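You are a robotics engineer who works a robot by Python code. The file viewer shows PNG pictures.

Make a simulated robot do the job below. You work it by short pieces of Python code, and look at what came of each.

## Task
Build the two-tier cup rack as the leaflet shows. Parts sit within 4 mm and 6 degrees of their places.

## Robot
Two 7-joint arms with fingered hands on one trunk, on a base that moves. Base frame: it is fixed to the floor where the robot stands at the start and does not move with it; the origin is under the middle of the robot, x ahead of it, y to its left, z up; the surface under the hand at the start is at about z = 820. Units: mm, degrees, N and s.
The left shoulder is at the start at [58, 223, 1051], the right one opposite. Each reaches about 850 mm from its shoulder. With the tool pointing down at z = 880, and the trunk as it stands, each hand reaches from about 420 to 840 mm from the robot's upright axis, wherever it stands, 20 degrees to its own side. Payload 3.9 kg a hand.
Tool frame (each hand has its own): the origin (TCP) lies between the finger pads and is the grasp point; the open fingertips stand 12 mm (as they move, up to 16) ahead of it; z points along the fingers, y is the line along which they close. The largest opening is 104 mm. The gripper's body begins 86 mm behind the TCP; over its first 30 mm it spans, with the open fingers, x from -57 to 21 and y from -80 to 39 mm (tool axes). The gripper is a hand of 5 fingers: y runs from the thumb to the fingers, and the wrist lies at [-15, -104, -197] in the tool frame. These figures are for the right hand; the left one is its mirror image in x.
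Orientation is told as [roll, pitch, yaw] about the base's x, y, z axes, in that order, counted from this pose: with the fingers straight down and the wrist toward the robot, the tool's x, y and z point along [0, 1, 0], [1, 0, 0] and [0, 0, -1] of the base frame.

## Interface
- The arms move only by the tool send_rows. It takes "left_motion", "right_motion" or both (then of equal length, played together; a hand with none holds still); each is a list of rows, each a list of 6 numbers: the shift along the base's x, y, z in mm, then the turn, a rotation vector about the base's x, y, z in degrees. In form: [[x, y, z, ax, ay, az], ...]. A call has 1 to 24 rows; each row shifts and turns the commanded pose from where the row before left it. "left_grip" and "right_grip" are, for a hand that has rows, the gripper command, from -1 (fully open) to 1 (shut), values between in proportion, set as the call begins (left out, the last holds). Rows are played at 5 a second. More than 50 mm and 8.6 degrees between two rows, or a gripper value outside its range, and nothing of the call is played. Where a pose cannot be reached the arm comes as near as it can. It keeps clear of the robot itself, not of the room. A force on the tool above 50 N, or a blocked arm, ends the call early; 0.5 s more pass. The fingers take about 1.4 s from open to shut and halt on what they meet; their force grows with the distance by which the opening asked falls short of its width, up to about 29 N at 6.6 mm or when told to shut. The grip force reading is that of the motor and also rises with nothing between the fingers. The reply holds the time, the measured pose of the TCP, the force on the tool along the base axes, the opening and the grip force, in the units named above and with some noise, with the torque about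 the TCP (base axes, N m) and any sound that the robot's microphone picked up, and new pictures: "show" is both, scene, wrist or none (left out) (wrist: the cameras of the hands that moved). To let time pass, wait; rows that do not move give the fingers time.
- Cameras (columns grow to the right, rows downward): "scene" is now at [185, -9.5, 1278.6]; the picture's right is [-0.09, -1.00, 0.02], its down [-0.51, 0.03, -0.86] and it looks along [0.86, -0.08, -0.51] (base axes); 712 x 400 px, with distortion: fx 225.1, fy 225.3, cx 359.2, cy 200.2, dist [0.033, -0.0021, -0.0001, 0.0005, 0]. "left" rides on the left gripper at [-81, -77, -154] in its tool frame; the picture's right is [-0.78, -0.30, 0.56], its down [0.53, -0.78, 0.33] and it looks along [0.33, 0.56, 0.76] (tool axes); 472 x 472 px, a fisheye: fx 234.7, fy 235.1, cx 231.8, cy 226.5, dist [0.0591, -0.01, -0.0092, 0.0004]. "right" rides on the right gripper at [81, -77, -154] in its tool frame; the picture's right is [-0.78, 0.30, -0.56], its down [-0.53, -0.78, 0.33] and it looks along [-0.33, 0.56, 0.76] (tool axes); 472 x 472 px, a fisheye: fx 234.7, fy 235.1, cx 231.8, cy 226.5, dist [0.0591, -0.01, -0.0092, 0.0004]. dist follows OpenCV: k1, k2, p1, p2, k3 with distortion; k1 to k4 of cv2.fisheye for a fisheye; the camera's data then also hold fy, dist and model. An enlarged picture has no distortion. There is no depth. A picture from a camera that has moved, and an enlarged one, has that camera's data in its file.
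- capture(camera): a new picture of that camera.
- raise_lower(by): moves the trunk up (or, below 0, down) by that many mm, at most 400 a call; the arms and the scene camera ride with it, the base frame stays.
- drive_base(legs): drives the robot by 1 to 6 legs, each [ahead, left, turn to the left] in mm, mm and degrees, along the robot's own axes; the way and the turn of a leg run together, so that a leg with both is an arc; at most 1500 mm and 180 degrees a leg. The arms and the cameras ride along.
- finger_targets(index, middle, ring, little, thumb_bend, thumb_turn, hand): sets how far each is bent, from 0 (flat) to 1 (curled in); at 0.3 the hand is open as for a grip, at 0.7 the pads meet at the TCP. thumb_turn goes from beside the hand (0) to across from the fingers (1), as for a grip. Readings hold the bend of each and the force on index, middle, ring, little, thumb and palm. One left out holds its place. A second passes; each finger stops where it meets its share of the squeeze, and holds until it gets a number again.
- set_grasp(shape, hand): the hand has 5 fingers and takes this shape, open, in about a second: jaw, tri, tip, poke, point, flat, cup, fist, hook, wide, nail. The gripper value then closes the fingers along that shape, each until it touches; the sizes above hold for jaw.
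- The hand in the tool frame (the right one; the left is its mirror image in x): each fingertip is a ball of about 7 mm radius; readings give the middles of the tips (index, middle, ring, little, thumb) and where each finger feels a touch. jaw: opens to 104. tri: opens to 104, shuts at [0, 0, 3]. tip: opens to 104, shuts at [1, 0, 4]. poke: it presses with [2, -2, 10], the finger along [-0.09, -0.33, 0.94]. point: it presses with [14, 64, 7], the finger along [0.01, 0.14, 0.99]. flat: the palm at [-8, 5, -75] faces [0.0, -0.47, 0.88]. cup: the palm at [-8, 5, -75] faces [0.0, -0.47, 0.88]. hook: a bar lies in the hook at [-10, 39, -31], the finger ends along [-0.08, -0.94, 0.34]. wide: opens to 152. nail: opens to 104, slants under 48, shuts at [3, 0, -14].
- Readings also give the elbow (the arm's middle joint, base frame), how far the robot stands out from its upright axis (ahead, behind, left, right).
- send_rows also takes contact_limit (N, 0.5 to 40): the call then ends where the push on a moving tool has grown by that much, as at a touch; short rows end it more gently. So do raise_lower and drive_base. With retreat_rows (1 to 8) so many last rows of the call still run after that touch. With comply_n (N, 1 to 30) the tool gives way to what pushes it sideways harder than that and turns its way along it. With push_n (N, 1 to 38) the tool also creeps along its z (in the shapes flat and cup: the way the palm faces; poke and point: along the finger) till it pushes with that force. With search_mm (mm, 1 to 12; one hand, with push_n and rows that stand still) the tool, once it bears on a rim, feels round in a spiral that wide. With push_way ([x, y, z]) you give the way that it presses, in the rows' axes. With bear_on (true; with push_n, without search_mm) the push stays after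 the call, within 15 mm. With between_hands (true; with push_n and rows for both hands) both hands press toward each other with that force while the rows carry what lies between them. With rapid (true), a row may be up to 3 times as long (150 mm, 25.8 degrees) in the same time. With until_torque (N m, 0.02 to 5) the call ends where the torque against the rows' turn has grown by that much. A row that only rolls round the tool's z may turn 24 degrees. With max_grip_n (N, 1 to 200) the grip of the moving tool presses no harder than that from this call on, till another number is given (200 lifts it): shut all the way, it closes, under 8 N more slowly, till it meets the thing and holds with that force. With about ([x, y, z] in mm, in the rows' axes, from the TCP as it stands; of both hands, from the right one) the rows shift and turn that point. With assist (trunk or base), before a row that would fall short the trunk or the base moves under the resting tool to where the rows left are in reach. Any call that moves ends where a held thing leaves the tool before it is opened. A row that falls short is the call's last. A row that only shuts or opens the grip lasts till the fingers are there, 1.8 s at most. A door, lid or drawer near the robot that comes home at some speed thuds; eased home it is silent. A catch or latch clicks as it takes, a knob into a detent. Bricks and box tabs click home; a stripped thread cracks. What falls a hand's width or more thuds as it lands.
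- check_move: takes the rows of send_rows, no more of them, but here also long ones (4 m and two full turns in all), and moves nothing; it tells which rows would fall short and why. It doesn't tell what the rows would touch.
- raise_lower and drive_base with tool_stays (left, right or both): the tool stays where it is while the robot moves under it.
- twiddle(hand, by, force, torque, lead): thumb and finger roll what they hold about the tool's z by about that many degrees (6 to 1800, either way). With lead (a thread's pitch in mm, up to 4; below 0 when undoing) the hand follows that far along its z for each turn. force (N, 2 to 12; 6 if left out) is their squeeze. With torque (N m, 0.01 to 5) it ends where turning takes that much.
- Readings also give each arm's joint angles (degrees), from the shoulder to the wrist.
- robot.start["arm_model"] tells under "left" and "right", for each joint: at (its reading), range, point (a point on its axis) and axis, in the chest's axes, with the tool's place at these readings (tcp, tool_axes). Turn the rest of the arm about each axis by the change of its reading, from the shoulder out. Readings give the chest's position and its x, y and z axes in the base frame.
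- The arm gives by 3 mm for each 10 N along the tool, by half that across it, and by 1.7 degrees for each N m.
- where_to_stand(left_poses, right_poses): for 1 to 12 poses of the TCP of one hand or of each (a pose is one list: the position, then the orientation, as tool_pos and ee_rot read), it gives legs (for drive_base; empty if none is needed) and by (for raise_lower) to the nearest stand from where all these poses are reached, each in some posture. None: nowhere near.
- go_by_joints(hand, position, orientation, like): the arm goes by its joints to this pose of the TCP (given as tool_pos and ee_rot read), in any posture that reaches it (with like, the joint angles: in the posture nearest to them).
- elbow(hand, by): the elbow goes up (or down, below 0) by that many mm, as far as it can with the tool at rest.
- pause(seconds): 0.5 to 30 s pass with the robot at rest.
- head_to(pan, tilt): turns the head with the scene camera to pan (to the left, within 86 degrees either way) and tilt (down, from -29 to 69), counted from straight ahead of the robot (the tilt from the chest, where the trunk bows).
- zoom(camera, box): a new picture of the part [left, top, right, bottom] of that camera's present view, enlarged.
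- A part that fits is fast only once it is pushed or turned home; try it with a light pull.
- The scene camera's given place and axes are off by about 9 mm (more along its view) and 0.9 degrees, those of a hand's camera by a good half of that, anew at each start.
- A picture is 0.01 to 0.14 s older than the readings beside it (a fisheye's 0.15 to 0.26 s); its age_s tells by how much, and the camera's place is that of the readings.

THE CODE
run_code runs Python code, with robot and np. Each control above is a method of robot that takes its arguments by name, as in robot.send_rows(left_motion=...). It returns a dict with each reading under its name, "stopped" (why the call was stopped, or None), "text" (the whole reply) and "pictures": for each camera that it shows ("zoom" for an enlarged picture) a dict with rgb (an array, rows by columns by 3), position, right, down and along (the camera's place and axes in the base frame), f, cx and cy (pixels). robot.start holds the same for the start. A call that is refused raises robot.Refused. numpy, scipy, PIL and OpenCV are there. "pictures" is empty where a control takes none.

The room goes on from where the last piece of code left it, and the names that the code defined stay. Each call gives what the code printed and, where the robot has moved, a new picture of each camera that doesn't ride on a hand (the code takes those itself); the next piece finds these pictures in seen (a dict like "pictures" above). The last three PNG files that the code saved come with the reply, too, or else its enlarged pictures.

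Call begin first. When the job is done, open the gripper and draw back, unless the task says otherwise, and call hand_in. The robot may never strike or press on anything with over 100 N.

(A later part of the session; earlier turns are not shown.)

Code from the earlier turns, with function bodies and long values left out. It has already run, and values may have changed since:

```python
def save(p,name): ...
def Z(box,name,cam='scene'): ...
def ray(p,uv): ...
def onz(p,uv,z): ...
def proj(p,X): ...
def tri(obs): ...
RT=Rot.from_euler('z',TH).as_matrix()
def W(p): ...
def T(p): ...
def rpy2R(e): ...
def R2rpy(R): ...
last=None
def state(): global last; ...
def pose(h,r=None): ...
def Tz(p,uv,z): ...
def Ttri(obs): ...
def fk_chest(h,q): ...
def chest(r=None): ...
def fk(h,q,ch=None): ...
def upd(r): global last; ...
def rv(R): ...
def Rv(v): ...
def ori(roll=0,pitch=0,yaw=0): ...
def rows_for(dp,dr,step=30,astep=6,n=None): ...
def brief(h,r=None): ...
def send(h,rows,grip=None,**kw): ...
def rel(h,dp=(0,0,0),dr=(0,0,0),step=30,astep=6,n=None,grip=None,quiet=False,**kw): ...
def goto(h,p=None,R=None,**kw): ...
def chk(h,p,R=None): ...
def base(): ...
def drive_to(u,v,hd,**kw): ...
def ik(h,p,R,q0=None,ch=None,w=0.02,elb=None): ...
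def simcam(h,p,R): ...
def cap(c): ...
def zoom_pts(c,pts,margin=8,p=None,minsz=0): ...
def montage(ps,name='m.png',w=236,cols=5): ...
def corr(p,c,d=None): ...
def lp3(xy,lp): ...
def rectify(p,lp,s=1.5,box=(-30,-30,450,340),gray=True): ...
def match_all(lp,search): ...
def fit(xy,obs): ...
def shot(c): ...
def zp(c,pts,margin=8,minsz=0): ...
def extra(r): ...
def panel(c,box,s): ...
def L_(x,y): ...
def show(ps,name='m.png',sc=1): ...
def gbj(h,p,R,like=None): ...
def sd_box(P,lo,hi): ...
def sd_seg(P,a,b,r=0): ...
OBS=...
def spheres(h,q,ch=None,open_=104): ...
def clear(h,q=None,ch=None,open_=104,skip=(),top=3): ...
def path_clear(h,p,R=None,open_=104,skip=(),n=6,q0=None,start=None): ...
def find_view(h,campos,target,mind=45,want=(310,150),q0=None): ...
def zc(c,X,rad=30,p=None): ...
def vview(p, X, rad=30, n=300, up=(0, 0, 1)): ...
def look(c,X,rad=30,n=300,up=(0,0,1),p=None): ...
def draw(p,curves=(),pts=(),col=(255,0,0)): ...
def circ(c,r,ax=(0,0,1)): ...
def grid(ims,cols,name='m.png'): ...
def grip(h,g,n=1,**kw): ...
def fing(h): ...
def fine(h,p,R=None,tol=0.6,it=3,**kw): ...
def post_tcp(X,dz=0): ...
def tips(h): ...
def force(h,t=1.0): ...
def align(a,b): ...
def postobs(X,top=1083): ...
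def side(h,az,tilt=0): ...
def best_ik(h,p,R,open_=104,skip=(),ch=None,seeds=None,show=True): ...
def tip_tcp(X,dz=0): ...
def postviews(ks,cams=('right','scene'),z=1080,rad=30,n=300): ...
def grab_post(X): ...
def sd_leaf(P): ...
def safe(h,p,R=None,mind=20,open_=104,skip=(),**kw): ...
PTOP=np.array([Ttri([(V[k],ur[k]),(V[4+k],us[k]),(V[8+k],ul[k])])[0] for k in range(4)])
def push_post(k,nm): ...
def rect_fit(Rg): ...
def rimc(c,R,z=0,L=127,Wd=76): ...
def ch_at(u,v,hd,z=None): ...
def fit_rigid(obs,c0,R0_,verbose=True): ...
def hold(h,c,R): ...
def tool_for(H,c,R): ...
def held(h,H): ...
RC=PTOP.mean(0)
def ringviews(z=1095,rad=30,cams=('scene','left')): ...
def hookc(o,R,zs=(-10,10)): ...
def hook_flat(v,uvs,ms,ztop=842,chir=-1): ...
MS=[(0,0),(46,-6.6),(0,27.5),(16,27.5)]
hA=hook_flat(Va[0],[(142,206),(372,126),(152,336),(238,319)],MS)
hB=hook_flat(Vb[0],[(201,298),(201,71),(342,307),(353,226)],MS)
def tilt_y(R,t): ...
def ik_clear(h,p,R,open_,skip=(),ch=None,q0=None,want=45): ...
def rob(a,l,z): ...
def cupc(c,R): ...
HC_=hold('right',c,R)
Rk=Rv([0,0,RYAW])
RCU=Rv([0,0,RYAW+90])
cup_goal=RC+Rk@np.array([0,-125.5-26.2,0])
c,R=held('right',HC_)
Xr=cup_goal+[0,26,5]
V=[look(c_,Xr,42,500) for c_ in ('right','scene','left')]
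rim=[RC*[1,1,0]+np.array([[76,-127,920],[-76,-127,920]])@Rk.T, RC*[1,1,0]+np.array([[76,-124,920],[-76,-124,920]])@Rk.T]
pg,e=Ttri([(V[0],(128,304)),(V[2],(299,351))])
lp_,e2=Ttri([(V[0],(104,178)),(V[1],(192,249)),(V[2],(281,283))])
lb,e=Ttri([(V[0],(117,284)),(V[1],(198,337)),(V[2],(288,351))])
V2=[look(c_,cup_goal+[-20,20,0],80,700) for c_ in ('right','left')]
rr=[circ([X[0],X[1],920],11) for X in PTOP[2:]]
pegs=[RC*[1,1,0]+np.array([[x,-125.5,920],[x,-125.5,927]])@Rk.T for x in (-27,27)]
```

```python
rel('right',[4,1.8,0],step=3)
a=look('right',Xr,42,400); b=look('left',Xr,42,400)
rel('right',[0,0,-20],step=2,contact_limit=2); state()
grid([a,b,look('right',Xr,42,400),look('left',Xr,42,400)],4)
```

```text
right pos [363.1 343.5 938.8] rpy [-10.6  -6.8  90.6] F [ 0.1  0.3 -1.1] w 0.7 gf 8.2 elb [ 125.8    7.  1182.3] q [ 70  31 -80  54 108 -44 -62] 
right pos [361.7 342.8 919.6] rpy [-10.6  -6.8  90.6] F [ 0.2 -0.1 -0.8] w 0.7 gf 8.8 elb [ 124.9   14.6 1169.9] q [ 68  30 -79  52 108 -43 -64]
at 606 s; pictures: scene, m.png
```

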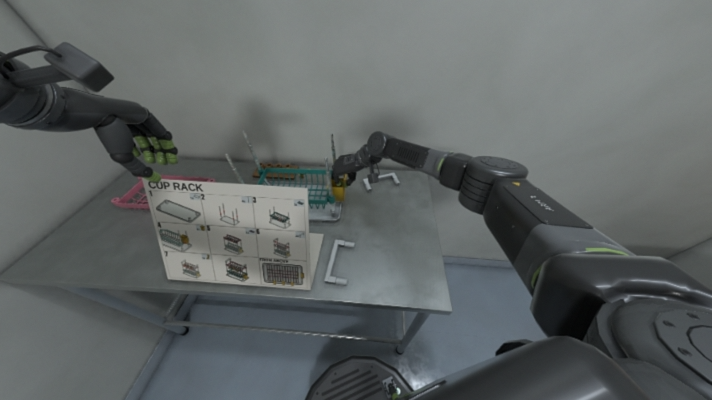

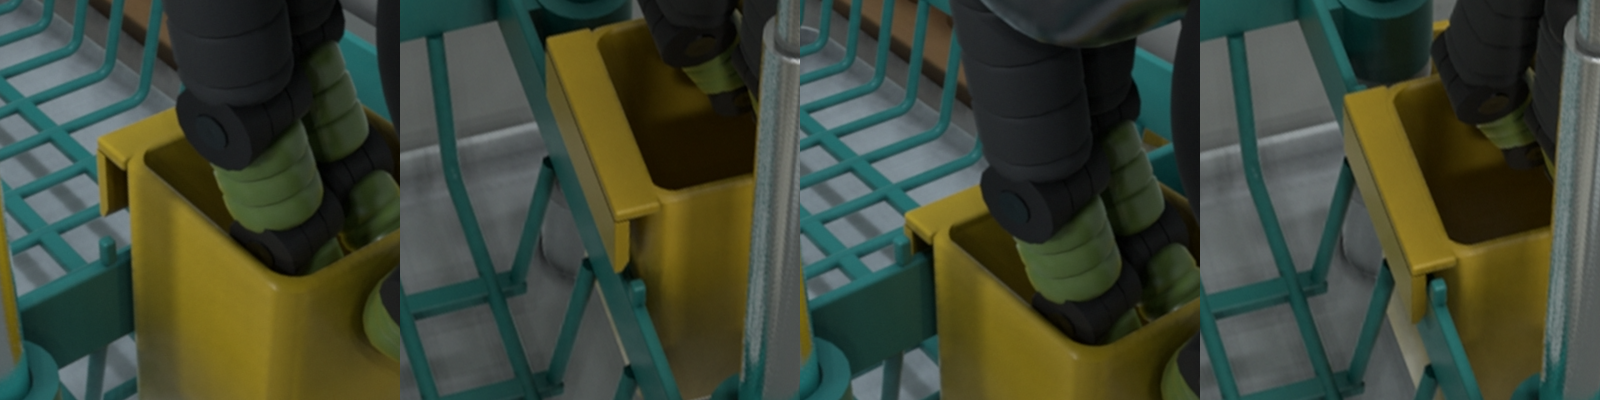

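```python
rel('right',[0.5,0,-11],step=1.5,contact_limit=2); state(); print(force('right'))
grid([look('right',Xr,42,500),look('left',Xr,42,500)],2)
```

```text
>> stopped in row 8 (right hand): the force on the tool changed by as much as was asked; the commanded pose now lies on the row's line, as far along as the tool got
right pos [363.7 343.8 912.6] rpy [-10.6  -6.8  90.6] F [0.4 0.7 0.8] w 0.6 gf 8.3 elb [ 121.8   15.3 1167.1] q [ 68  29 -78  51 109 -43 -66] STOP:stopped in row 8 (right hand): the force on the tool changed by as much as was asked; the commanded pose now lies on the row's line, as far along as the tool got
[-1.2 -1.6  1.3]
at 610 s; pictures: scene, m.png
```

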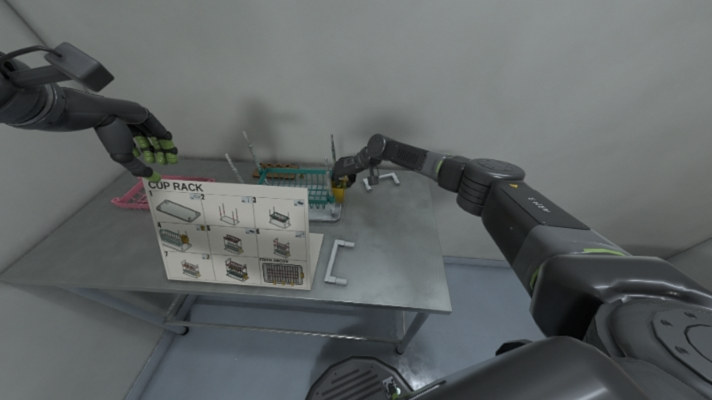

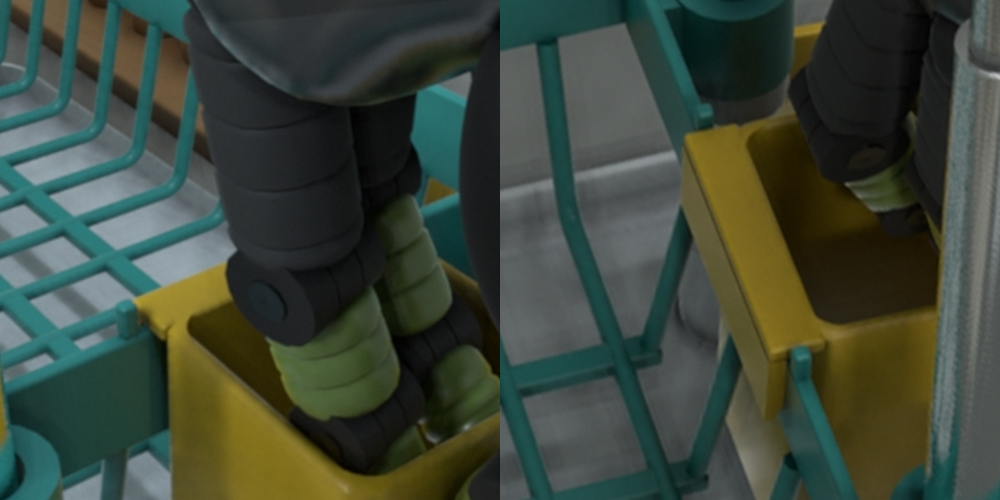

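```python
grip('right',0.68); fing('right')
rel('right',[-4,0,35],step=6,contact_limit=3)
safe('right',[340,250,1020],ori(0,0,70),open_=18,mind=12,skip=('green',),step=15); state()
OBS['cup']=lambda P:sd_box(P,[335,341,850],[386,398,925])
grid([look('right',Xr-[0,15,15],60,450),look('left',Xr-[0,15,15],60,450),look('scene',Xr-[0,15,15],60,450)],3)
```

```text
right tri w 17.3 gf 0.0 tips [[8.5, 14.5, 4.3], [-8.7, 15.0, 3.0], [-24.8, -7.7, -56.5], [-36.2, -9.1, -62.0], [0.2, -16.1, 3.4]] ff [0.1, 0.0, 0.0, 0.0, 0.0, 0.0] []
right pos [359.4 343.7 946.6] rpy [-10.7  -6.9  90.6] F [-0.2  0.9  0.3] w 17.3 gf 0.0 elb [ 127.1    4.4 1182.6] q [ 70  32 -79  57 106 -44 -60] 
  plan right err 0.0 [(29, 'sBR', 'little'), (38, 'sFR', 'palm'), (99, 'tray', 'index')] q [ 81  48 -86  76  98 -51 -22]
right pos [ 338.7  248.8 1020.9] rpy [-0.2 -0.1 69.9] F [-0.6  0.3  0. ] w 17.3 gf 0.1 elb [ 118.   -83.9 1243.4] q [ 81  49 -86  77  97 -51 -22]
at 617 s; pictures: scene, m.png
```

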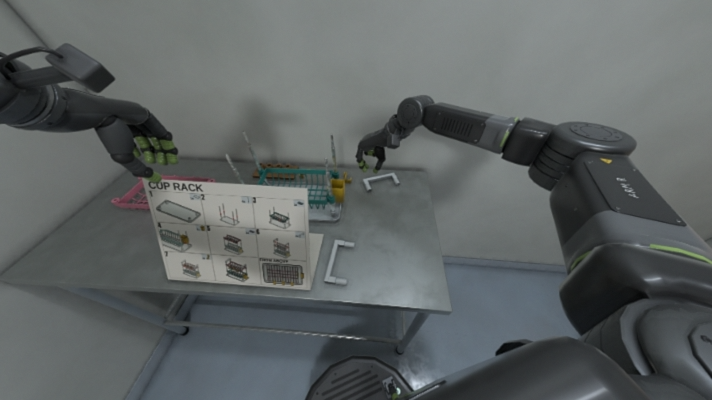

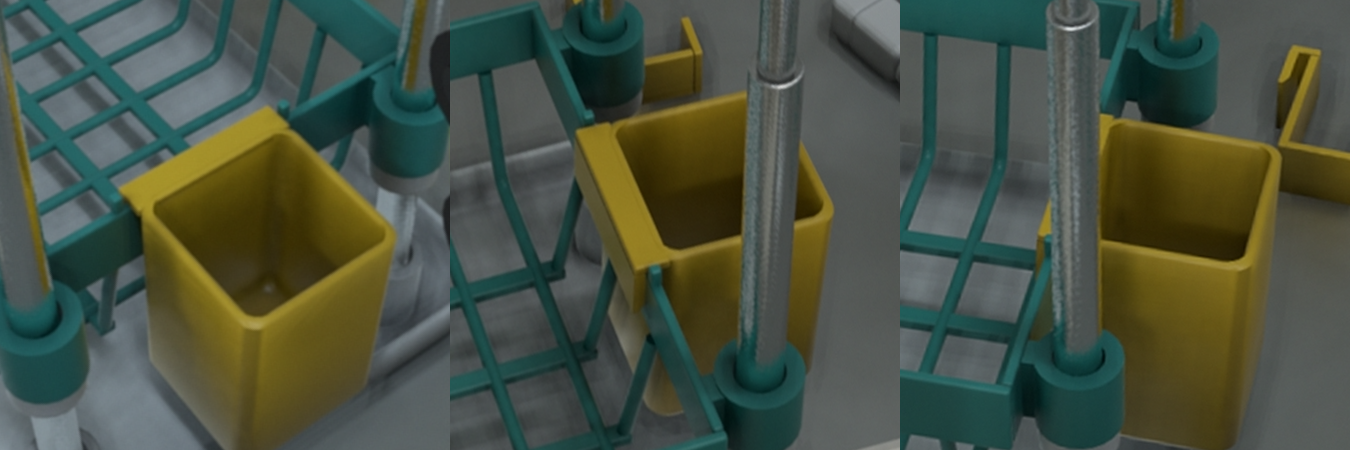

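```python
safe('right',[330,80,1200],ori(0,0,30),open_=18)
drive_to(-310,400,62); drive_to(-288,400,62,contact_limit=15); brief('right'); print(clear('left'),clear('right'))
upd(robot.head_to(pan=-70,tilt=42))
upd(robot.set_grasp(shape='tip',hand='right')); grip('right',0.45)
pB=hB[0]+hB[1]@[37,-1.8,0]
for t in (-20,-28,-35): print(t,ik_clear('right',pB+[0,0,5],tilt_y(ori(0,0,88),t),28))
print(ik_clear('right',[300,170,837],tilt_y(ori(0,0,0),-28),28))
```

```text
plan right err 0.0 [(125, 'sFR', 'knuck'), (141, 'sBR', 'knuck'), (152, 'cup', 'index')] q [101  71 -83  96  83 -73  21]
right pos [ 332.2   80.  1199.4] rpy [ 0.1  0.2 30.2] F [ 0.1 -0.4 -0.4] w 17.3 gf 0.1 elb [  51.3 -193.1 1301.8] q [100  71 -81  96  83 -73  20] 
base [-304.8  397.9   61.8] None
base [-289.8  400.2   62. ] None
right pos [ 294.7  657.5 1201.4] rpy [ 0.2  0.2 67.6] F [-0.8  0.  -0.6] w 17.3 gf 0.0 elb [ 235.3  271.1 1304.9] q [100  71 -81  96  83 -73  20] 
[(338, 'lwall', 'little'), (396, 'leaf', 'index'), (448, 'table', 'index')] [(115, 'sFL', 'index'), (129, 'sBL', 'ring'), (135, 'leaf', 'thumb')]
-20 (0.0, [(4, 'table', 'index'), (25, 'green', 'palm'), (32, 'sBR', 'palm')], [7, 73, -33, 43, 143, -38, -108], [200.0, 185.0, 1174.0])
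-28 (0.0, [(4, 'table', 'index'), (15, 'green', 'palm'), (21, 'sBR', 'palm')], [64, 79, -125, 53, 37, 27, 27], [224.0, 208.0, 1235.0])
-35 (0.0, [(3, 'table', 'index'), (8, 'green', 'palm'), (13, 'sBR', 'palm')], [55, 82, -115, 59, 54, 22, 3], [219.0, 194.0, 1236.0])
(0.0, [(4, 'table', 'index'), (52, 'leaf', 'cam'), (61, 'green', 'cam')], [79, 103, -141, 111, 16, -66, 106], [166.0, 94.0, 1277.0])
at 629 s; pictures: scene
```

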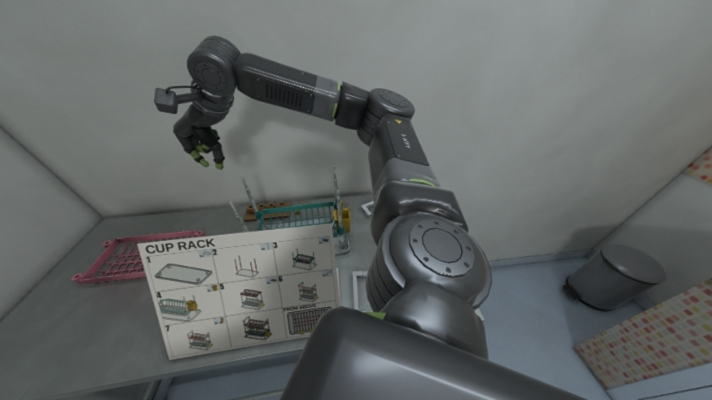

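```python
RH=tilt_y(ori(0,0,88),-22)
safe('right',[380,330,1200],ori(0,0,65),open_=28)
safe('right',[470,270,1100],tilt_y(ori(0,0,80),-20),open_=28,step=20)
chk('right',pB+[0,0,5],RH)
safe('right',[505,320,950],RH,open_=28,step=15); print(clear('right',open_=28))
```

```text
plan right err 0.0 [(103, 'sBR', 'ring'), (109, 'sFL', 'index'), (116, 'sFR', 'thumb')] q [105 112 -76  94  99 -83 -20]
right pos [ 381.3  329.4 1200. ] rpy [ 0.2  0.2 65.1] F [-0.1  0.4  0.4] w 27.0 gf 0.0 elb [ 138.1   67.6 1254.6] q [103 112 -73  93 100 -85 -20] 
  plan right err 0.0 [(69, 'sBR', 'index'), (87, 'wall', 'little'), (131, 'sFR', 'index')] q [107 115 -92  82 101 -65 -62]
right pos [ 471.   271.1 1099.8] rpy [-20.2  -0.3  79.8] F [0.2 0.5 0. ] w 27.0 gf 0.0 elb [ 123.8   59.  1234.4] q [107 116 -93  82 101 -65 -61] 
right hand would fall short: row 6, 7 (row 6: joint 3, 5 at its end (1 is at the shoulder); short by 22.0 mm and 1.0 degrees; another posture of the arm reaches the last pose; with assist the robot looks for a place from which the rows are in reach)
right fingertips at the last pose, as now bent (base frame): [[1022.0, -199.0, 834.0], [1000.0, -216.0, 885.0], [1009.0, -224.0, 898.0], [1015.0, -229.0, 909.0], [1000.0, -236.0, 835.0]]
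  plan right err 0.0 [(42, 'sBR', 'palm'), (56, 'wall', 'little'), (71, 'green', 'index')] q [ 122  105 -135   66  122  -43  -88]
right pos [503.7 320.5 950.7] rpy [-21.9  -0.2  88. ] F [-0.1  0.3  0.4] w 27.0 gf 0.0 elb [ 170.   107.9 1222. ] q [ 123  106 -135   66  122  -43  -88] 
[(41, 'sBR', 'palm'), (59, 'wall', 'little'), (70, 'green', 'index')]
at 637 s; pictures: scene
```

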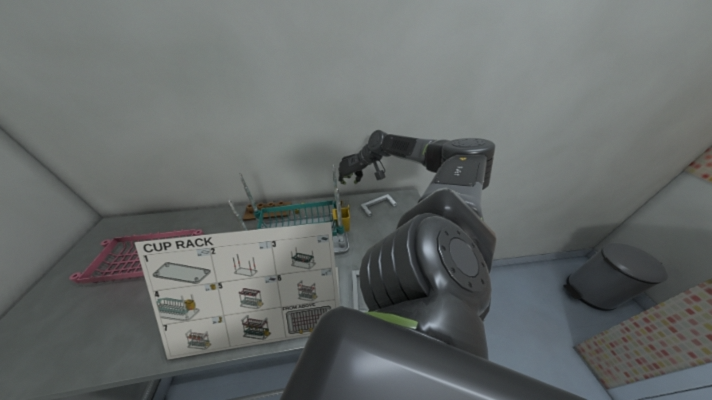

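```python
print(ik_clear('right',pose('right')[0],RH,28,q0=[40,80,-50,60,120,-45,-90]))
chk('right',pB+[0,0,5],RH)
state(); v=look('right',hB[0]+hB[1]@[23,10,0],40,500,up=(0,0,1)); grid([draw(v,hookc(*hB))],1)
```

```text
(0.0, [(41, 'sBR', 'palm'), (57, 'wall', 'little'), (70, 'green', 'index')], [58, 98, -94, 66, 158, -33, -106], [191.0, 126.0, 1285.0])
right hand would fall short: row 2, 3 (row 2: joint 1, 3 at its end (1 is at the shoulder); short by 10.0 mm and 0.0 degrees; another posture of the arm reaches the last pose; with assist the robot looks for a place from which the rows are in reach)
right fingertips at the last pose, as now bent (base frame): [[1023.0, -200.0, 834.0], [1001.0, -216.0, 884.0], [1009.0, -224.0, 898.0], [1015.0, -229.0, 908.0], [1001.0, -237.0, 835.0]]
at 638 s; pictures: scene, m.png
```

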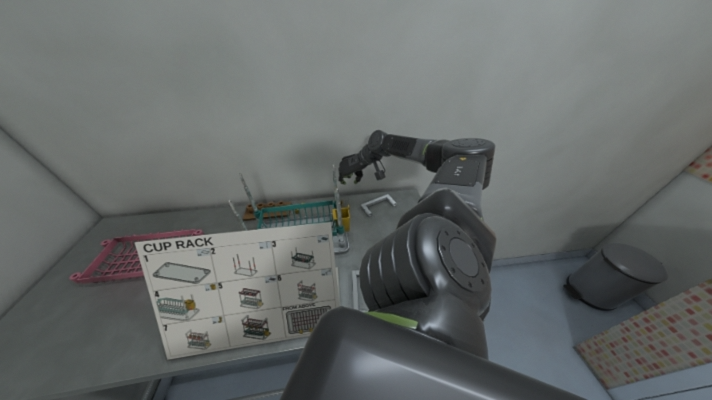

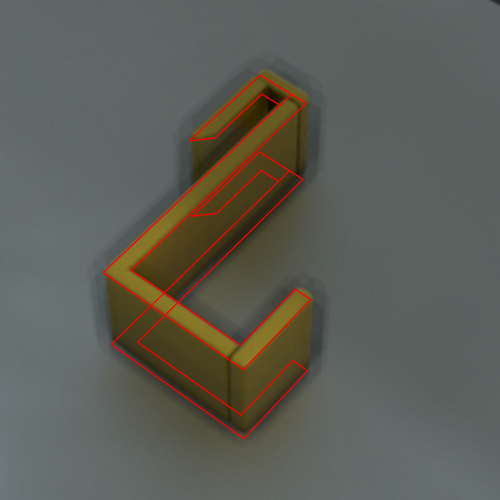

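```python
def sim_path(h,legs,q=None,open_=28,skip=()):
    # legs: list of (p,R,ch); linear interpolation of all
    q=np.array(last[h+'_joint angles'] if q is None else q,float); p0,R0_=pose(h); c0=chest(); out=[]
    for p,R,ch in legs:
        w=rv(R@R0_.T); wc=rv(ch[1]@c0[1].T); me=0; worst=(999,)
        for t in np.linspace(0,1,7)[1:]:
            cc_=(c0[0]+t*(ch[0]-c0[0]),Rv(wc*t)@c0[1]); q,e=ik(h,p0+t*(np.array(p)-p0),Rv(w*t)@R0_,q,cc_); me=max(me,e)
            worst=min(worst,clear(h,q,cc_,open_,skip,1)[0])
        out.append((round(float(me),1),worst,np.round(q).astype(int).tolist())); p0,R0_,c0=np.array(p,float),R,ch
    return out
p0=pose('right')[0]
for b in [(-288,400,48,1270),(-288,400,52,1180),(-288,330,50,1180),(-288,330,45,1130),(-288,300,55,1200)]:
    ch=ch_at(*b); print(b,sim_path('right',[(p0,RH,ch),(pB+[0,0,5],RH,ch)],skip=('table',)))
```

```text
(-288, 400, 48, 1270) [(0.0, (41, 'sBR', 'palm'), [101, 73, -138, 57, 161, -35, -104]), (0.0, (23, 'green', 'palm'), [60, 59, -97, 33, 161, -38, -113])]
(-288, 400, 52, 1180) [(0.0, (41, 'sBR', 'palm'), [124, 88, -134, 66, 124, -48, -79]), (0.0, (23, 'green', 'palm'), [92, 75, -130, 55, 161, -32, -104])]
(-288, 330, 50, 1180) [(0.0, (41, 'sBR', 'palm'), [118, 74, -138, 65, 134, -39, -77]), (0.0, (23, 'green', 'palm'), [88, 64, -125, 52, 156, -30, -94])]
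(-288, 330, 45, 1130) [(0.0, (41, 'sBR', 'palm'), [117, 65, -134, 60, 136, -44, -75]), (0.0, (23, 'green', 'palm'), [94, 58, -125, 50, 148, -35, -87])]
(-288, 300, 55, 1200) [(0.0, (41, 'sBR', 'palm'), [119, 80, -139, 68, 128, -36, -72]), (0.0, (23, 'green', 'palm'), [85, 67, -124, 53, 157, -26, -95])]
at 638 s; pictures: none, as the robot has not moved
```

```python
upd(robot.raise_lower(by=-110,tool_stays='right')); extra(last); brief('right')
drive_to(-290,335,48,tool_stays='right'); brief('right'); print(clear('right',open_=28),clear('left'),chest()[0],last['stands out'])
chk('right',pB+[0,0,5],RH)
```

```text
right pos [502.8 320.7 951.3] rpy [-21.9  -0.2  88. ] F [ 0.2  0.3 -0.2] w 27.0 gf 0.2 elb [ 160.3   95.7 1121.2] q [ 116  109 -105   74  107  -60  -74] 
base [-287.8  333.8   48.3] None
right pos [502.9 323.1 949.9] rpy [-22.3  -0.3  88.3] F [-0.3 -0.6  0.1] w 27.0 gf 0.0 elb [ 183.4   52.7 1175. ] q [ 108   78 -114   68  120  -46  -69] 
[(39, 'sBR', 'palm'), (60, 'wall', 'little'), (69, 'green', 'index')] [(214, 'leaf', 'index'), (302, 'table', 'index'), (374, 'sFL', 'index')] [-298.   322.7 1161.6] [561.0, 380.0, 517.0, 673.0]
every row is in reach
right fingertips at the last pose, as now bent (base frame): [[1023.0, -200.0, 835.0], [1001.0, -216.0, 886.0], [1010.0, -225.0, 899.0], [1016.0, -230.0, 910.0], [1001.0, -237.0, 836.0]]
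at 644 s; pictures: scene
```

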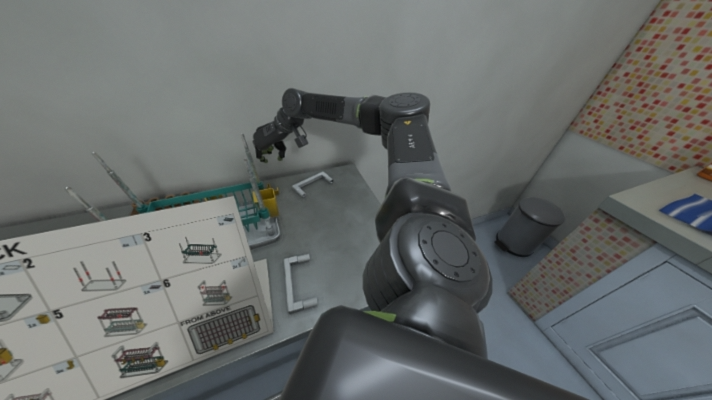

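```python
def pinch_tcp(X,R): return np.array(X,float)-R@np.array([0,0,3.3])
safe('right',pinch_tcp(pB+[0,0,32],RH),RH,open_=28,step=10,mind=15,skip=('table',),contact_limit=4); state()
v=look('right',hB[0]+hB[1]@[23,10,-10],45,500); grid([draw(v,hookc(*hB)+[circ(t,7,v['along']@RT) for t in tips('right')[[0,4]]])],1)
```

```text
plan right err 0.0 [(28, 'green', 'palm'), (28, 'sBR', 'palm'), (49, 'wall', 'little')] q [  93   69 -113   59  132  -35  -78]
right pos [510.3 358.  867.8] rpy [-22.   -0.1  88. ] F [-0.   0.1  0.2] w 27.0 gf 0.0 elb [ 204.4   96.7 1149.8] q [  92   70 -111   61  130  -35  -77]
at 649 s; pictures: scene, m.png
```

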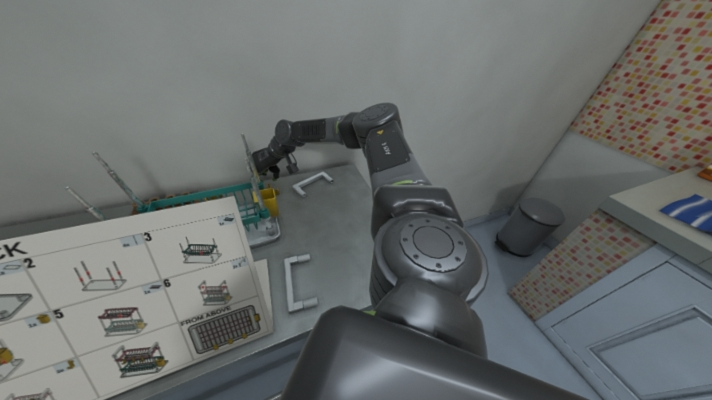

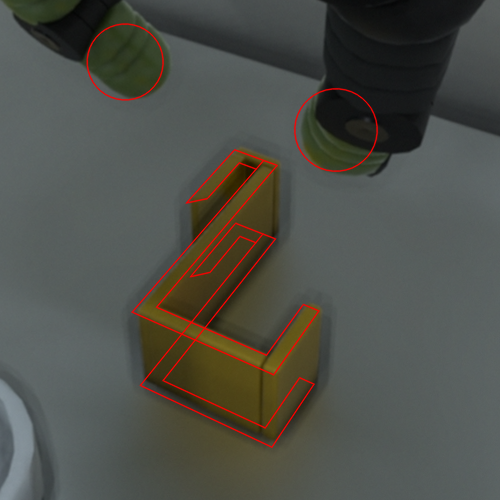

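```python
fine('right',pinch_tcp(pB+[1,0,1.5],RH),RH,tol=1,it=2,step=6,contact_limit=3)
grip('right',0.95,max_grip_n=6); state(); fing('right')
HH=hold('right',*hB)
rel('right',[0,-10,40],step=8); state(); fing('right')
o,R=held('right',HH); v=look('right',o+R@[23,10,0],45,500); grid([draw(v,hookc(o,R))],1)
```

```text
right pos [513.  357.6 836.2] rpy [-22.2   0.5  88. ] F [ 0.5 -0.2  0.5] w 27.0 gf 0.2 elb [ 207.6  110.8 1141.9] q [  89   68 -113   58  136  -32  -83] 
right tip w 4.9 gf 6.2 tips [[0.7, 9.2, 4.4], [-8.8, -3.3, -56.5], [-24.2, -6.8, -63.7], [-36.6, -6.8, -69.0], [0.5, -11.5, 2.6]] ff [6.0, 0.1, 0.0, 0.0, 5.9, 0.0] [('right_touch', [[0.7, 4.2, 3.9], None, None, None, [0.2, -6.1, 2.4]])]
right pos [511.5 345.5 877.1] rpy [-22.2   0.5  88. ] F [-0.2 -0.8 -0.3] w 4.9 gf 5.4 elb [ 199.    88.8 1154.5] q [  96   72 -114   62  129  -36  -77] 
right tip w 4.9 gf 6.1 tips [[0.7, 9.2, 4.4], [-8.5, -1.3, -58.2], [-24.9, -4.2, -66.9], [-37.6, -5.5, -69.6], [0.5, -11.5, 2.6]] ff [5.8, 0.0, 0.0, 0.0, 5.9, 0.1] [('right_touch', [[1.0, 3.8, 3.9], None, None, None, [0.4, -5.2, 3.1]])]
at 656 s; pictures: scene, m.png
```

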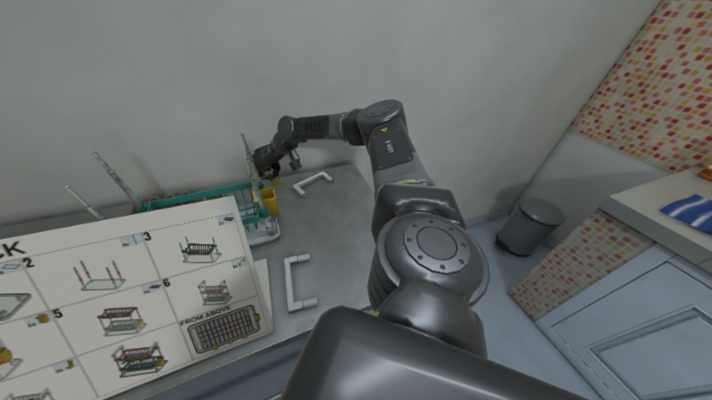

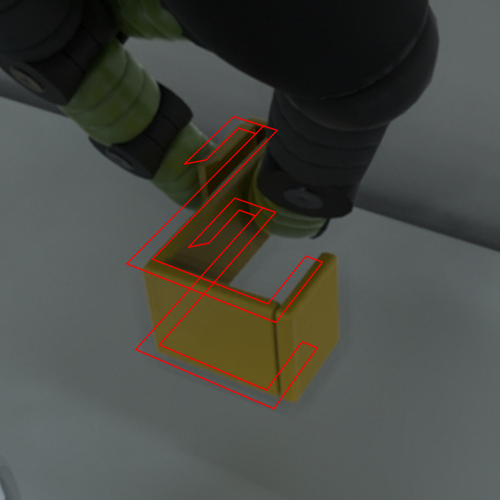

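```python
safe('right',[490,290,960],RH,open_=6,step=15,mind=15)
RS=tilt_y(ori(0,0,0),-22)
safe('right',[400,170,980],tilt_y(ori(0,0,45),-22),open_=6,step=20,astep=5)
safe('right',[310,40,890],RS,open_=6,step=15,astep=5); state(); fing('right')
o,R=held('right',HH); print(o,R[:,0])
edge=[np.array([[200,0,822],[420,0,822.]])]
V=[look('right',[305,25,850],75,600,up=(1,0,0.5)),look('scene',[305,25,850],75,600,up=(1,0,0.5))]
grid([draw(v,hookc(o,R)+edge) for v in V],2)
```

```text
plan right err 0.0 [(33, 'sBR', 'palm'), (44, 'green', 'knuck'), (53, 'wall', 'little')] q [ 110   84 -111   73  115  -49  -68]
right pos [491.3 290.6 960.8] rpy [-21.9  -0.1  88. ] F [-0.9  0.1 -0.5] w 3.6 gf 4.0 elb [ 168.9   28.  1168.6] q [ 108   84 -109   72  115  -50  -68] 
  plan right err 0.0 [(70, 'sBR', 'palm'), (84, 'wall', 'little'), (101, 'cup', 'index')] q [ 110  110 -100  110   64  -62    1]
right pos [397.1 167.4 980.2] rpy [-22.    0.   45.3] F [-0.2 -0.1  0.5] w 3.3 gf 4.8 elb [  67.3  -71.9 1120.3] q [ 115  111 -104  110   64  -63   -1] 
  plan right err 0.0 [(57, 'table', 'index'), (97, 'h2', 'index'), (148, 'sFR', 'cam')] q [ 115  127 -117  122   33  -78   43]
right pos [310.2  40.1 890.3] rpy [-22.1   0.2  -0.4] F [ 0.4  0.3 -0.1] w 5.1 gf 5.5 elb [ -12.9 -102.6 1089.7] q [ 112  126 -114  122   35  -78   44] 
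right tip w 5.1 gf 6.0 tips [[1.0, 8.5, 4.1], [-8.3, -2.2, -57.9], [-24.5, -4.7, -64.8], [-37.3, -6.1, -69.6], [0.3, -12.3, 3.4]] ff [6.2, 0.0, 0.0, 0.1, 6.2, 0.1] [('right_touch', [[0.3, 3.7, 3.9], None, None, None, [0.3, -5.8, 2.7]])]
[308.2  77.2 885.6] [-0. -1.  0.]
at 665 s; pictures: scene, m.png
```

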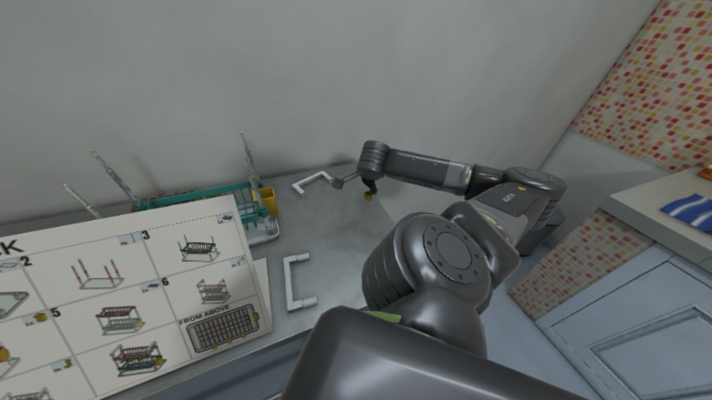

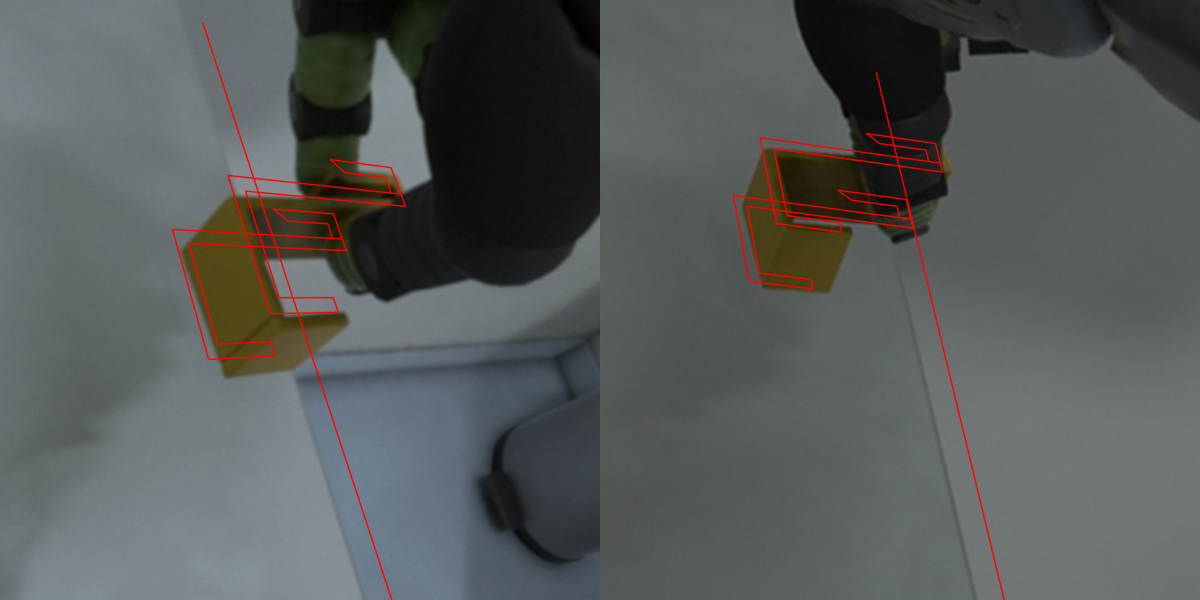

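```python
E=np.r_[Tz(V[0],[(297,375),(363,598)],822),Tz(V[1],[(300,270),(377,598)],822)]; print(E)
EV=E[:,1].mean()
fine('right',pinch_tcp([310,EV+25,845],RS),RS,tol=1.5,it=2,step=10)
rel('right',[0,0,-16],step=1.5,contact_limit=1.5)
grip('right',0.55); rel('right',[0,0,50],step=10); state()
V=[look('right',[305,50,832],50,500,up=(1,0,0.5)),look('scene',[305,50,832],50,500,up=(1,0,0.5))]
grid(V,2)
```

```text
[[295.1   7.7 822. ]
 [233.3   9.5 822. ]
 [342.9   7.1 822. ]
 [234.7   7.2 822. ]]
right pos [310.5  35.2 847.1] rpy [-21.6   0.1  -0. ] F [0.1 0.2 0.2] w 3.8 gf 5.3 elb [ -19.2 -103.4 1082.8] q [ 113  127 -122  120   30  -72   48] 
  >> stopped in row 10 (right hand): the force on the tool changed by as much as was asked; the commanded pose now lies on the row's line, as far along as the tool got
right pos [309.3  34.8 836.1] rpy [-21.6   0.1  -0. ] F [ 1.  -0.4  1.2] w 5.6 gf 6.5 elb [ -18.9 -103.2 1082.6] q [ 113  127 -125  119   28  -70   49] STOP:stopped in row 10 (right hand): the force on the tool changed by as much as was asked; the commanded pose now lies on the row's line, as far along as the tool got
right pos [308.1  36.2 886.8] rpy [-22.    0.3   0.1] F [ 1.  -0.2  0.6] w 21.7 gf 0.1 elb [ -21.7 -106.6 1092.5] q [ 112  128 -116  122   34  -76   44]
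at 673 s; pictures: scene, m.png
```

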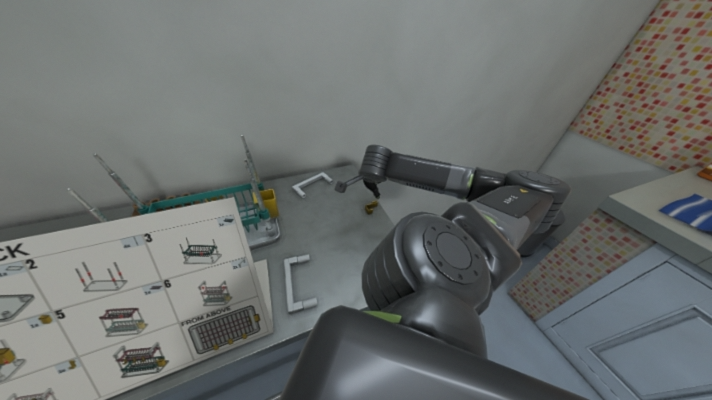

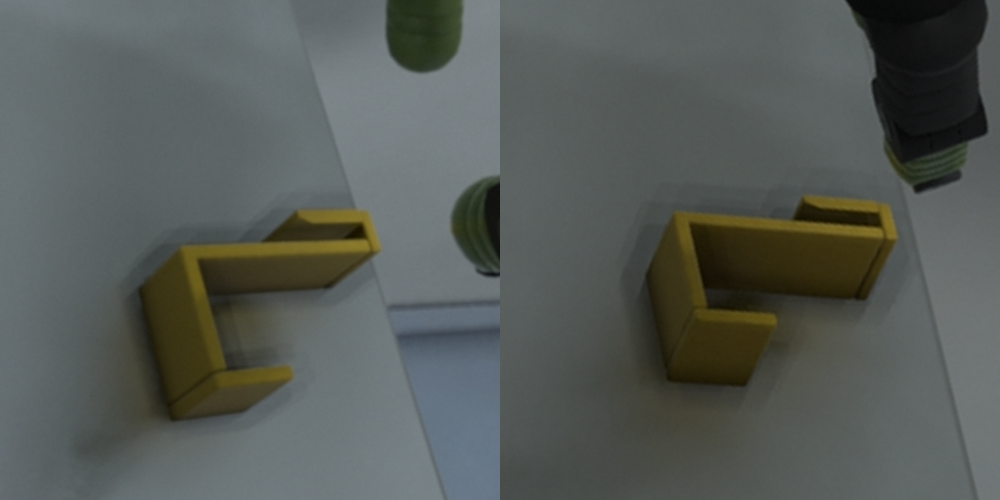

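```python
sB=hook_flat(V[1],[(175,212),(388,202),(194,321),(277,325)],MS)
safe('right',[350,120,1100],ori(0,0,20),open_=22)
upd(robot.raise_lower(by=108)); extra(last); brief('right'); print(last['trunk travel left (down, up)'],chest()[0])
drive_to(-310,600,62); drive_to(-288,600,62,contact_limit=15); brief('right'); print(clear('left'),clear('right'))
upd(robot.head_to(pan=-62,tilt=40))
pA=hA[0]+hA[1]@[37,-1.8,0]; RA=ori(0,0,12); ch=chest()
print(sim_path('right',[(pA+[0,0,320],RA,ch),(pA+[0,0,100],RA,ch),(pA+[0,0,5],RA,ch)],skip=('table',)))
```

```text
hook [303.9  69.1] az -88.6 res [0.1 1.3 1.3 0.1]
  plan right err 0.0 [(90, 'table', 'index'), (120, 'h2', 'index'), (179, 'sFR', 'cam')] q [123 111 -82 106  76 -93  17]
right pos [ 354.4  119.8 1100.4] rpy [ 0.1  0.1 19.9] F [ 1.1  0.6 -0.7] w 21.7 gf 0.1 elb [  62.1  -78.6 1118.4] q [118 111 -78 105  78 -92  17] 
right pos [ 353.2  119.  1206. ] rpy [ 0.6 -0.1 19.9] F [1.  0.3 0.5] w 21.7 gf 0.1 elb [  20.4 -100.2 1317.7] q [ 74 117 -57 105  90 -71  20] 
[-383.0, 8.0] [-308.4  311.7 1270.5]
base [-314.4  602.8   62.4] None
base [-287.1  596.6   62.2] None
right pos [ 387.8  546.4 1208. ] rpy [ 0.2  0.  34.2] F [-0.2 -0.2  0. ] w 21.7 gf 0.1 elb [ 123.   251.5 1316.4] q [ 74 117 -57 105  90 -71  20] 
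[(143, 'lwall', 'little'), (447, 'table', 'index'), (487, 'leaf', 'index')] [(134, 'sBL', 'index'), (135, 'wall', 'little'), (171, 'sFR', 'thumb')]
[(0.0, (34, 'wall', 'knuck'), [67, 101, -59, 77, 74, -67, 30]), (0.0, (34, 'wall', 'knuck'), [55, 94, -87, 73, 72, -30, 48]), (0.0, (24, 'green', 'flange'), [47, 83, -94, 61, 70, -17, 56])]
at 683 s; pictures: scene
```

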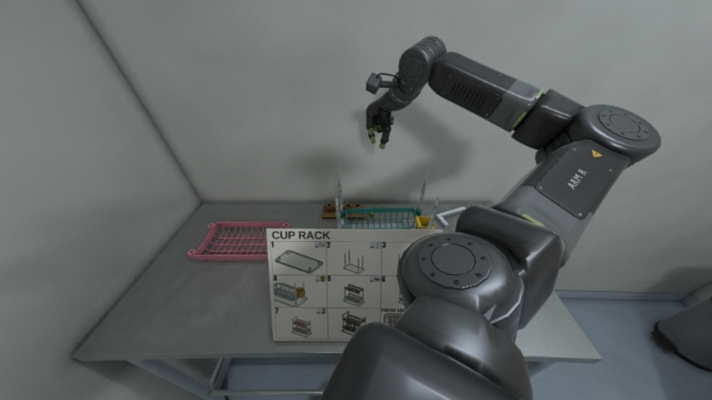

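```python
grip('right',0.45)
safe('right',pA+[-5,0,300],RA,open_=28)
safe('right',pA+[0,0,130],RA,open_=28,step=20); print(clear('right',open_=28))
chk('right',pA+[0,0,5],RA)
safe('right',pA+[0,0,38],RA,open_=28,step=10,skip=('table',),contact_limit=4); print(clear('right',open_=28)); state()
v=look('right',hA[0]+hA[1]@[23,10,-10],45,500); grid([draw(v,hookc(*hA)+[circ(t,7,v['along']@RT) for t in tips('right')[[0,4]]])],1)
```

```text
plan right err 0.0 [(39, 'wall', 'knuck'), (135, 'sBL', 'index'), (150, 'sBR', 'thumb')] q [ 67 102 -63  79  75 -63  32]
right pos [ 521.   523.6 1131.3] rpy [ 0.   0.  11.9] F [-0.1  0.2  0.5] w 26.3 gf 0.0 elb [ 178.5  309.1 1303.9] q [ 66 104 -63  81  76 -63  33] 
  plan right err 0.0 [(34, 'wall', 'knuck'), (53, 'sBL', 'cam'), (65, 'sBR', 'wrist')] q [ 57  97 -84  75  73 -34  45]
right pos [528.4 524.4 963.3] rpy [ 0.   0.  11.9] F [ 1.1 -1.   0.7] w 26.3 gf 0.1 elb [ 199.5  336.1 1286.2] q [ 56  97 -83  75  74 -34  45] 
[(33, 'wall', 'knuck'), (55, 'sBL', 'cam'), (64, 'sBR', 'wrist')]
every row is in reach
right fingertips at the last pose, as now bent (base frame): [[1122.0, -84.0, 832.0], [1095.0, -86.0, 883.0], [1088.0, -100.0, 891.0], [1084.0, -111.0, 897.0], [1079.0, -73.0, 833.0]]
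  plan right err 0.0 [(33, 'wall', 'knuck'), (39, 'holder', 'index'), (39, 'sBR', 'fore')] q [ 49  88 -91  66  70 -21  54]
right pos [525.8 521.9 868.8] rpy [ 0.1  0.  12. ] F [-1.   0.5 -0.3] w 26.3 gf 0.1 elb [ 214.3  366.7 1250.5] q [ 48  89 -90  67  69 -21  55] 
[(36, 'wall', 'knuck'), (38, 'sBR', 'wrist'), (39, 'sFR', 'fore')]
at 693 s; pictures: scene, m.png
```

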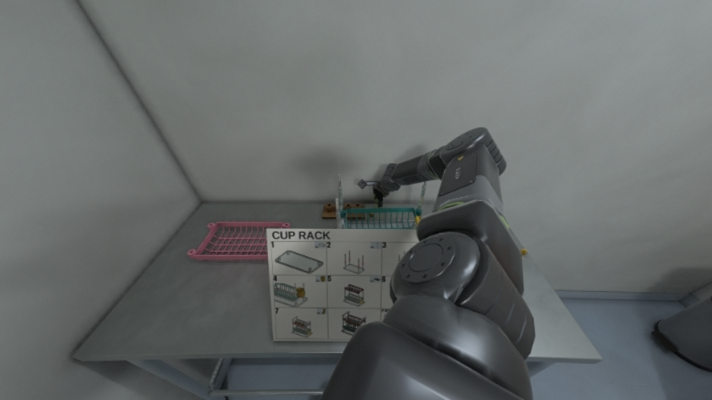

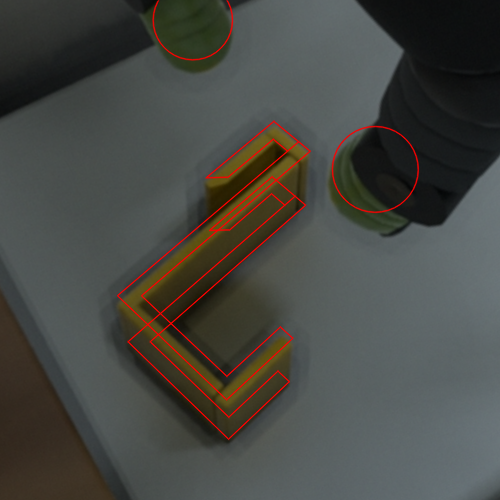

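```python
fine('right',pinch_tcp(pA+[0,0,1.5],RA),RA,tol=1,it=2,step=6,contact_limit=3); print(clear('right',open_=28))
grip('right',0.95,max_grip_n=6); state(); fing('right')
HH=hold('right',*hA)
rel('right',[0,0,50],step=8); fing('right')
safe('right',pA+[-10,0,330],RA,open_=6,step=20); state(); fing('right')
o,R=held('right',HH); v=look('right',o+R@[23,10,0],45,400); grid([draw(v,hookc(o,R))],1)
```

```text
right pos [526.8 523.8 836.3] rpy [ 0.   0.1 11.8] F [-0.6  0.1  0.5] w 26.3 gf 0.0 elb [ 219.5  385.3 1232.1] q [ 45  84 -91  61  69 -17  57] 
[(7, 'table', 'ring'), (24, 'green', 'flange'), (25, 'sFR', 'fore')]
right tip w 7.3 gf 5.7 tips [[1.9, 8.6, 4.7], [-8.9, -3.1, -57.1], [-24.2, -7.5, -63.4], [-35.4, -6.8, -68.9], [1.1, -10.8, 3.2]] ff [5.9, 0.0, 0.0, 0.0, 5.9, 0.0] [('right_touch', [[2.0, 4.1, 4.4], None, None, None, [0.8, -5.9, 3.7]])]
right pos [526.8 523.2 886.7] rpy [ 0.   0.  11.8] F [-0.1  0.3  0.1] w 6.7 gf 6.2 elb [ 213.6  361.1 1260.1] q [ 48  90 -87  68  70 -23  53] 
right tip w 6.7 gf 6.2 tips [[1.9, 8.6, 4.7], [-9.0, -1.2, -59.4], [-24.2, -5.4, -65.8], [-37.2, -5.1, -71.3], [0.8, -11.6, 3.1]] ff [5.6, 0.1, 0.0, 0.0, 5.5, 0.1] [('right_touch', [[2.4, 4.3, 4.2], None, None, None, [1.1, -5.6, 2.4]])]
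  plan right err 0.0 [(41, 'wall', 'knuck'), (44, 'sBL', 'cam'), (50, 'sBR', 'wrist')] q [ 61 104 -53  80  77 -67  31]
right pos [ 517.3  524.2 1161.5] rpy [ 0.   0.1 12.4] F [ 0.3  0.9 -0.3] w 4.7 gf 6.6 elb [ 178.9  308.8 1302.3] q [ 67 103 -57  80  75 -68  30] 
right tip w 4.0 gf 6.0 tips [[2.6, 9.1, 5.1], [-9.0, -1.2, -59.4], [-25.5, -4.1, -65.6], [-37.2, -5.1, -71.3], [0.4, -11.1, 2.9]] ff [5.3, 0.0, 0.1, 0.0, 5.3, 0.0] [('right_touch', [[2.1, 4.0, 3.3], None, None, None, [1.3, -5.9, 3.6]])]
at 703 s; pictures: scene, m.png
```

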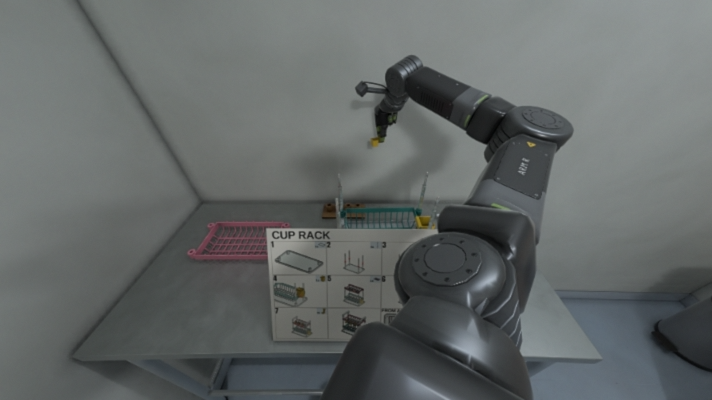

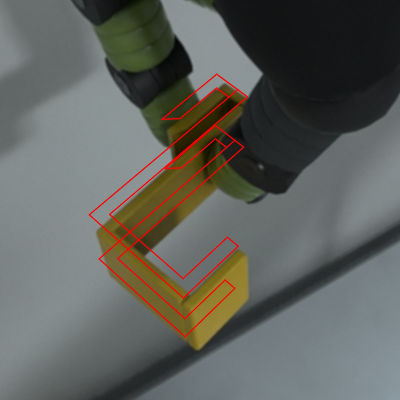

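```python
safe('right',[360,600,1190],ori(0,0,40),open_=6,step=25,astep=5)
drive_to(-320,200,20); brief('right'); fing('right')
upd(robot.head_to(pan=-25,tilt=52))
RS=ori(0,0,0)
safe('right',[205,EV+35,1050],RS,open_=6,step=25,astep=5)
safe('right',pinch_tcp([205,EV+25,848],RS),RS,open_=6,step=15,skip=('table',)); state()
o,R=held('right',HH)
edge=[np.array([[100,EV,822],[420,EV,822.]])]
V=[look('right',[200,45,835],55,450,up=(1,0,0.5)),look('scene',[200,45,835],55,450,up=(1,0,0.5))]
grid([draw(v,hookc(o,R)+edge) for v in V],2)
```

```text
plan right err 0.0 [(72, 'wall', 'knuck'), (107, 'sBL', 'index'), (122, 'sFL', 'index')] q [ 72 112 -56 111  87 -70  25]
right pos [ 358.1  600.4 1191. ] rpy [-0.1 -0.4 39.6] F [-0.3  0.2 -0.3] w 4.0 gf 6.0 elb [ 144.7  267.6 1316.3] q [ 74 113 -59 112  86 -69  26] 
base [-316.8  198.    21. ] None
right pos [ 166.4 -227.7 1189.7] rpy [ 0.1 -0.2 -1.4] F [-1.  -1.1  1.1] w 5.5 gf 6.1 elb [-219.5 -333.7 1313.9] q [ 74 113 -59 112  87 -69  25] 
right tip w 5.5 gf 6.1 tips [[1.2, 9.3, 4.3], [-9.1, -2.1, -57.9], [-25.4, -3.6, -64.9], [-37.2, -5.1, -70.1], [1.3, -11.1, 2.7]] ff [5.3, 0.0, 0.0, 0.0, 5.4, 0.1] [('right_touch', [[0.9, 4.2, 4.2], None, None, None, [1.6, -5.7, 3.3]])]
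  plan right err 0.0 [(219, 'table', 'ring'), (275, 'leaf', 'cam'), (289, 'h2', 'index')] q [ 66  71 -68 123  48 -82  73]
right pos [ 204.1   43.  1050.4] rpy [-0.  -0.2  0. ] F [ 0.   0.1 -0.4] w 4.5 gf 6.5 elb [ -20.  -250.6 1223.9] q [ 63  71 -64 124  48 -83  72] 
  plan right err 0.0 [(205, 'h1', 'cam'), (208, 'h2', 'index'), (253, 'leaf', 'cam')] q [ 43  64 -75 109  22 -61  84]
right pos [207.3  33.4 853.3] rpy [ 0.1 -0.2  0. ] F [0.2 0.3 0. ] w 4.4 gf 6.1 elb [ -21.8 -234.8 1158.5] q [ 44  65 -76 110  23 -61  84]
at 718 s; pictures: scene, m.png
```

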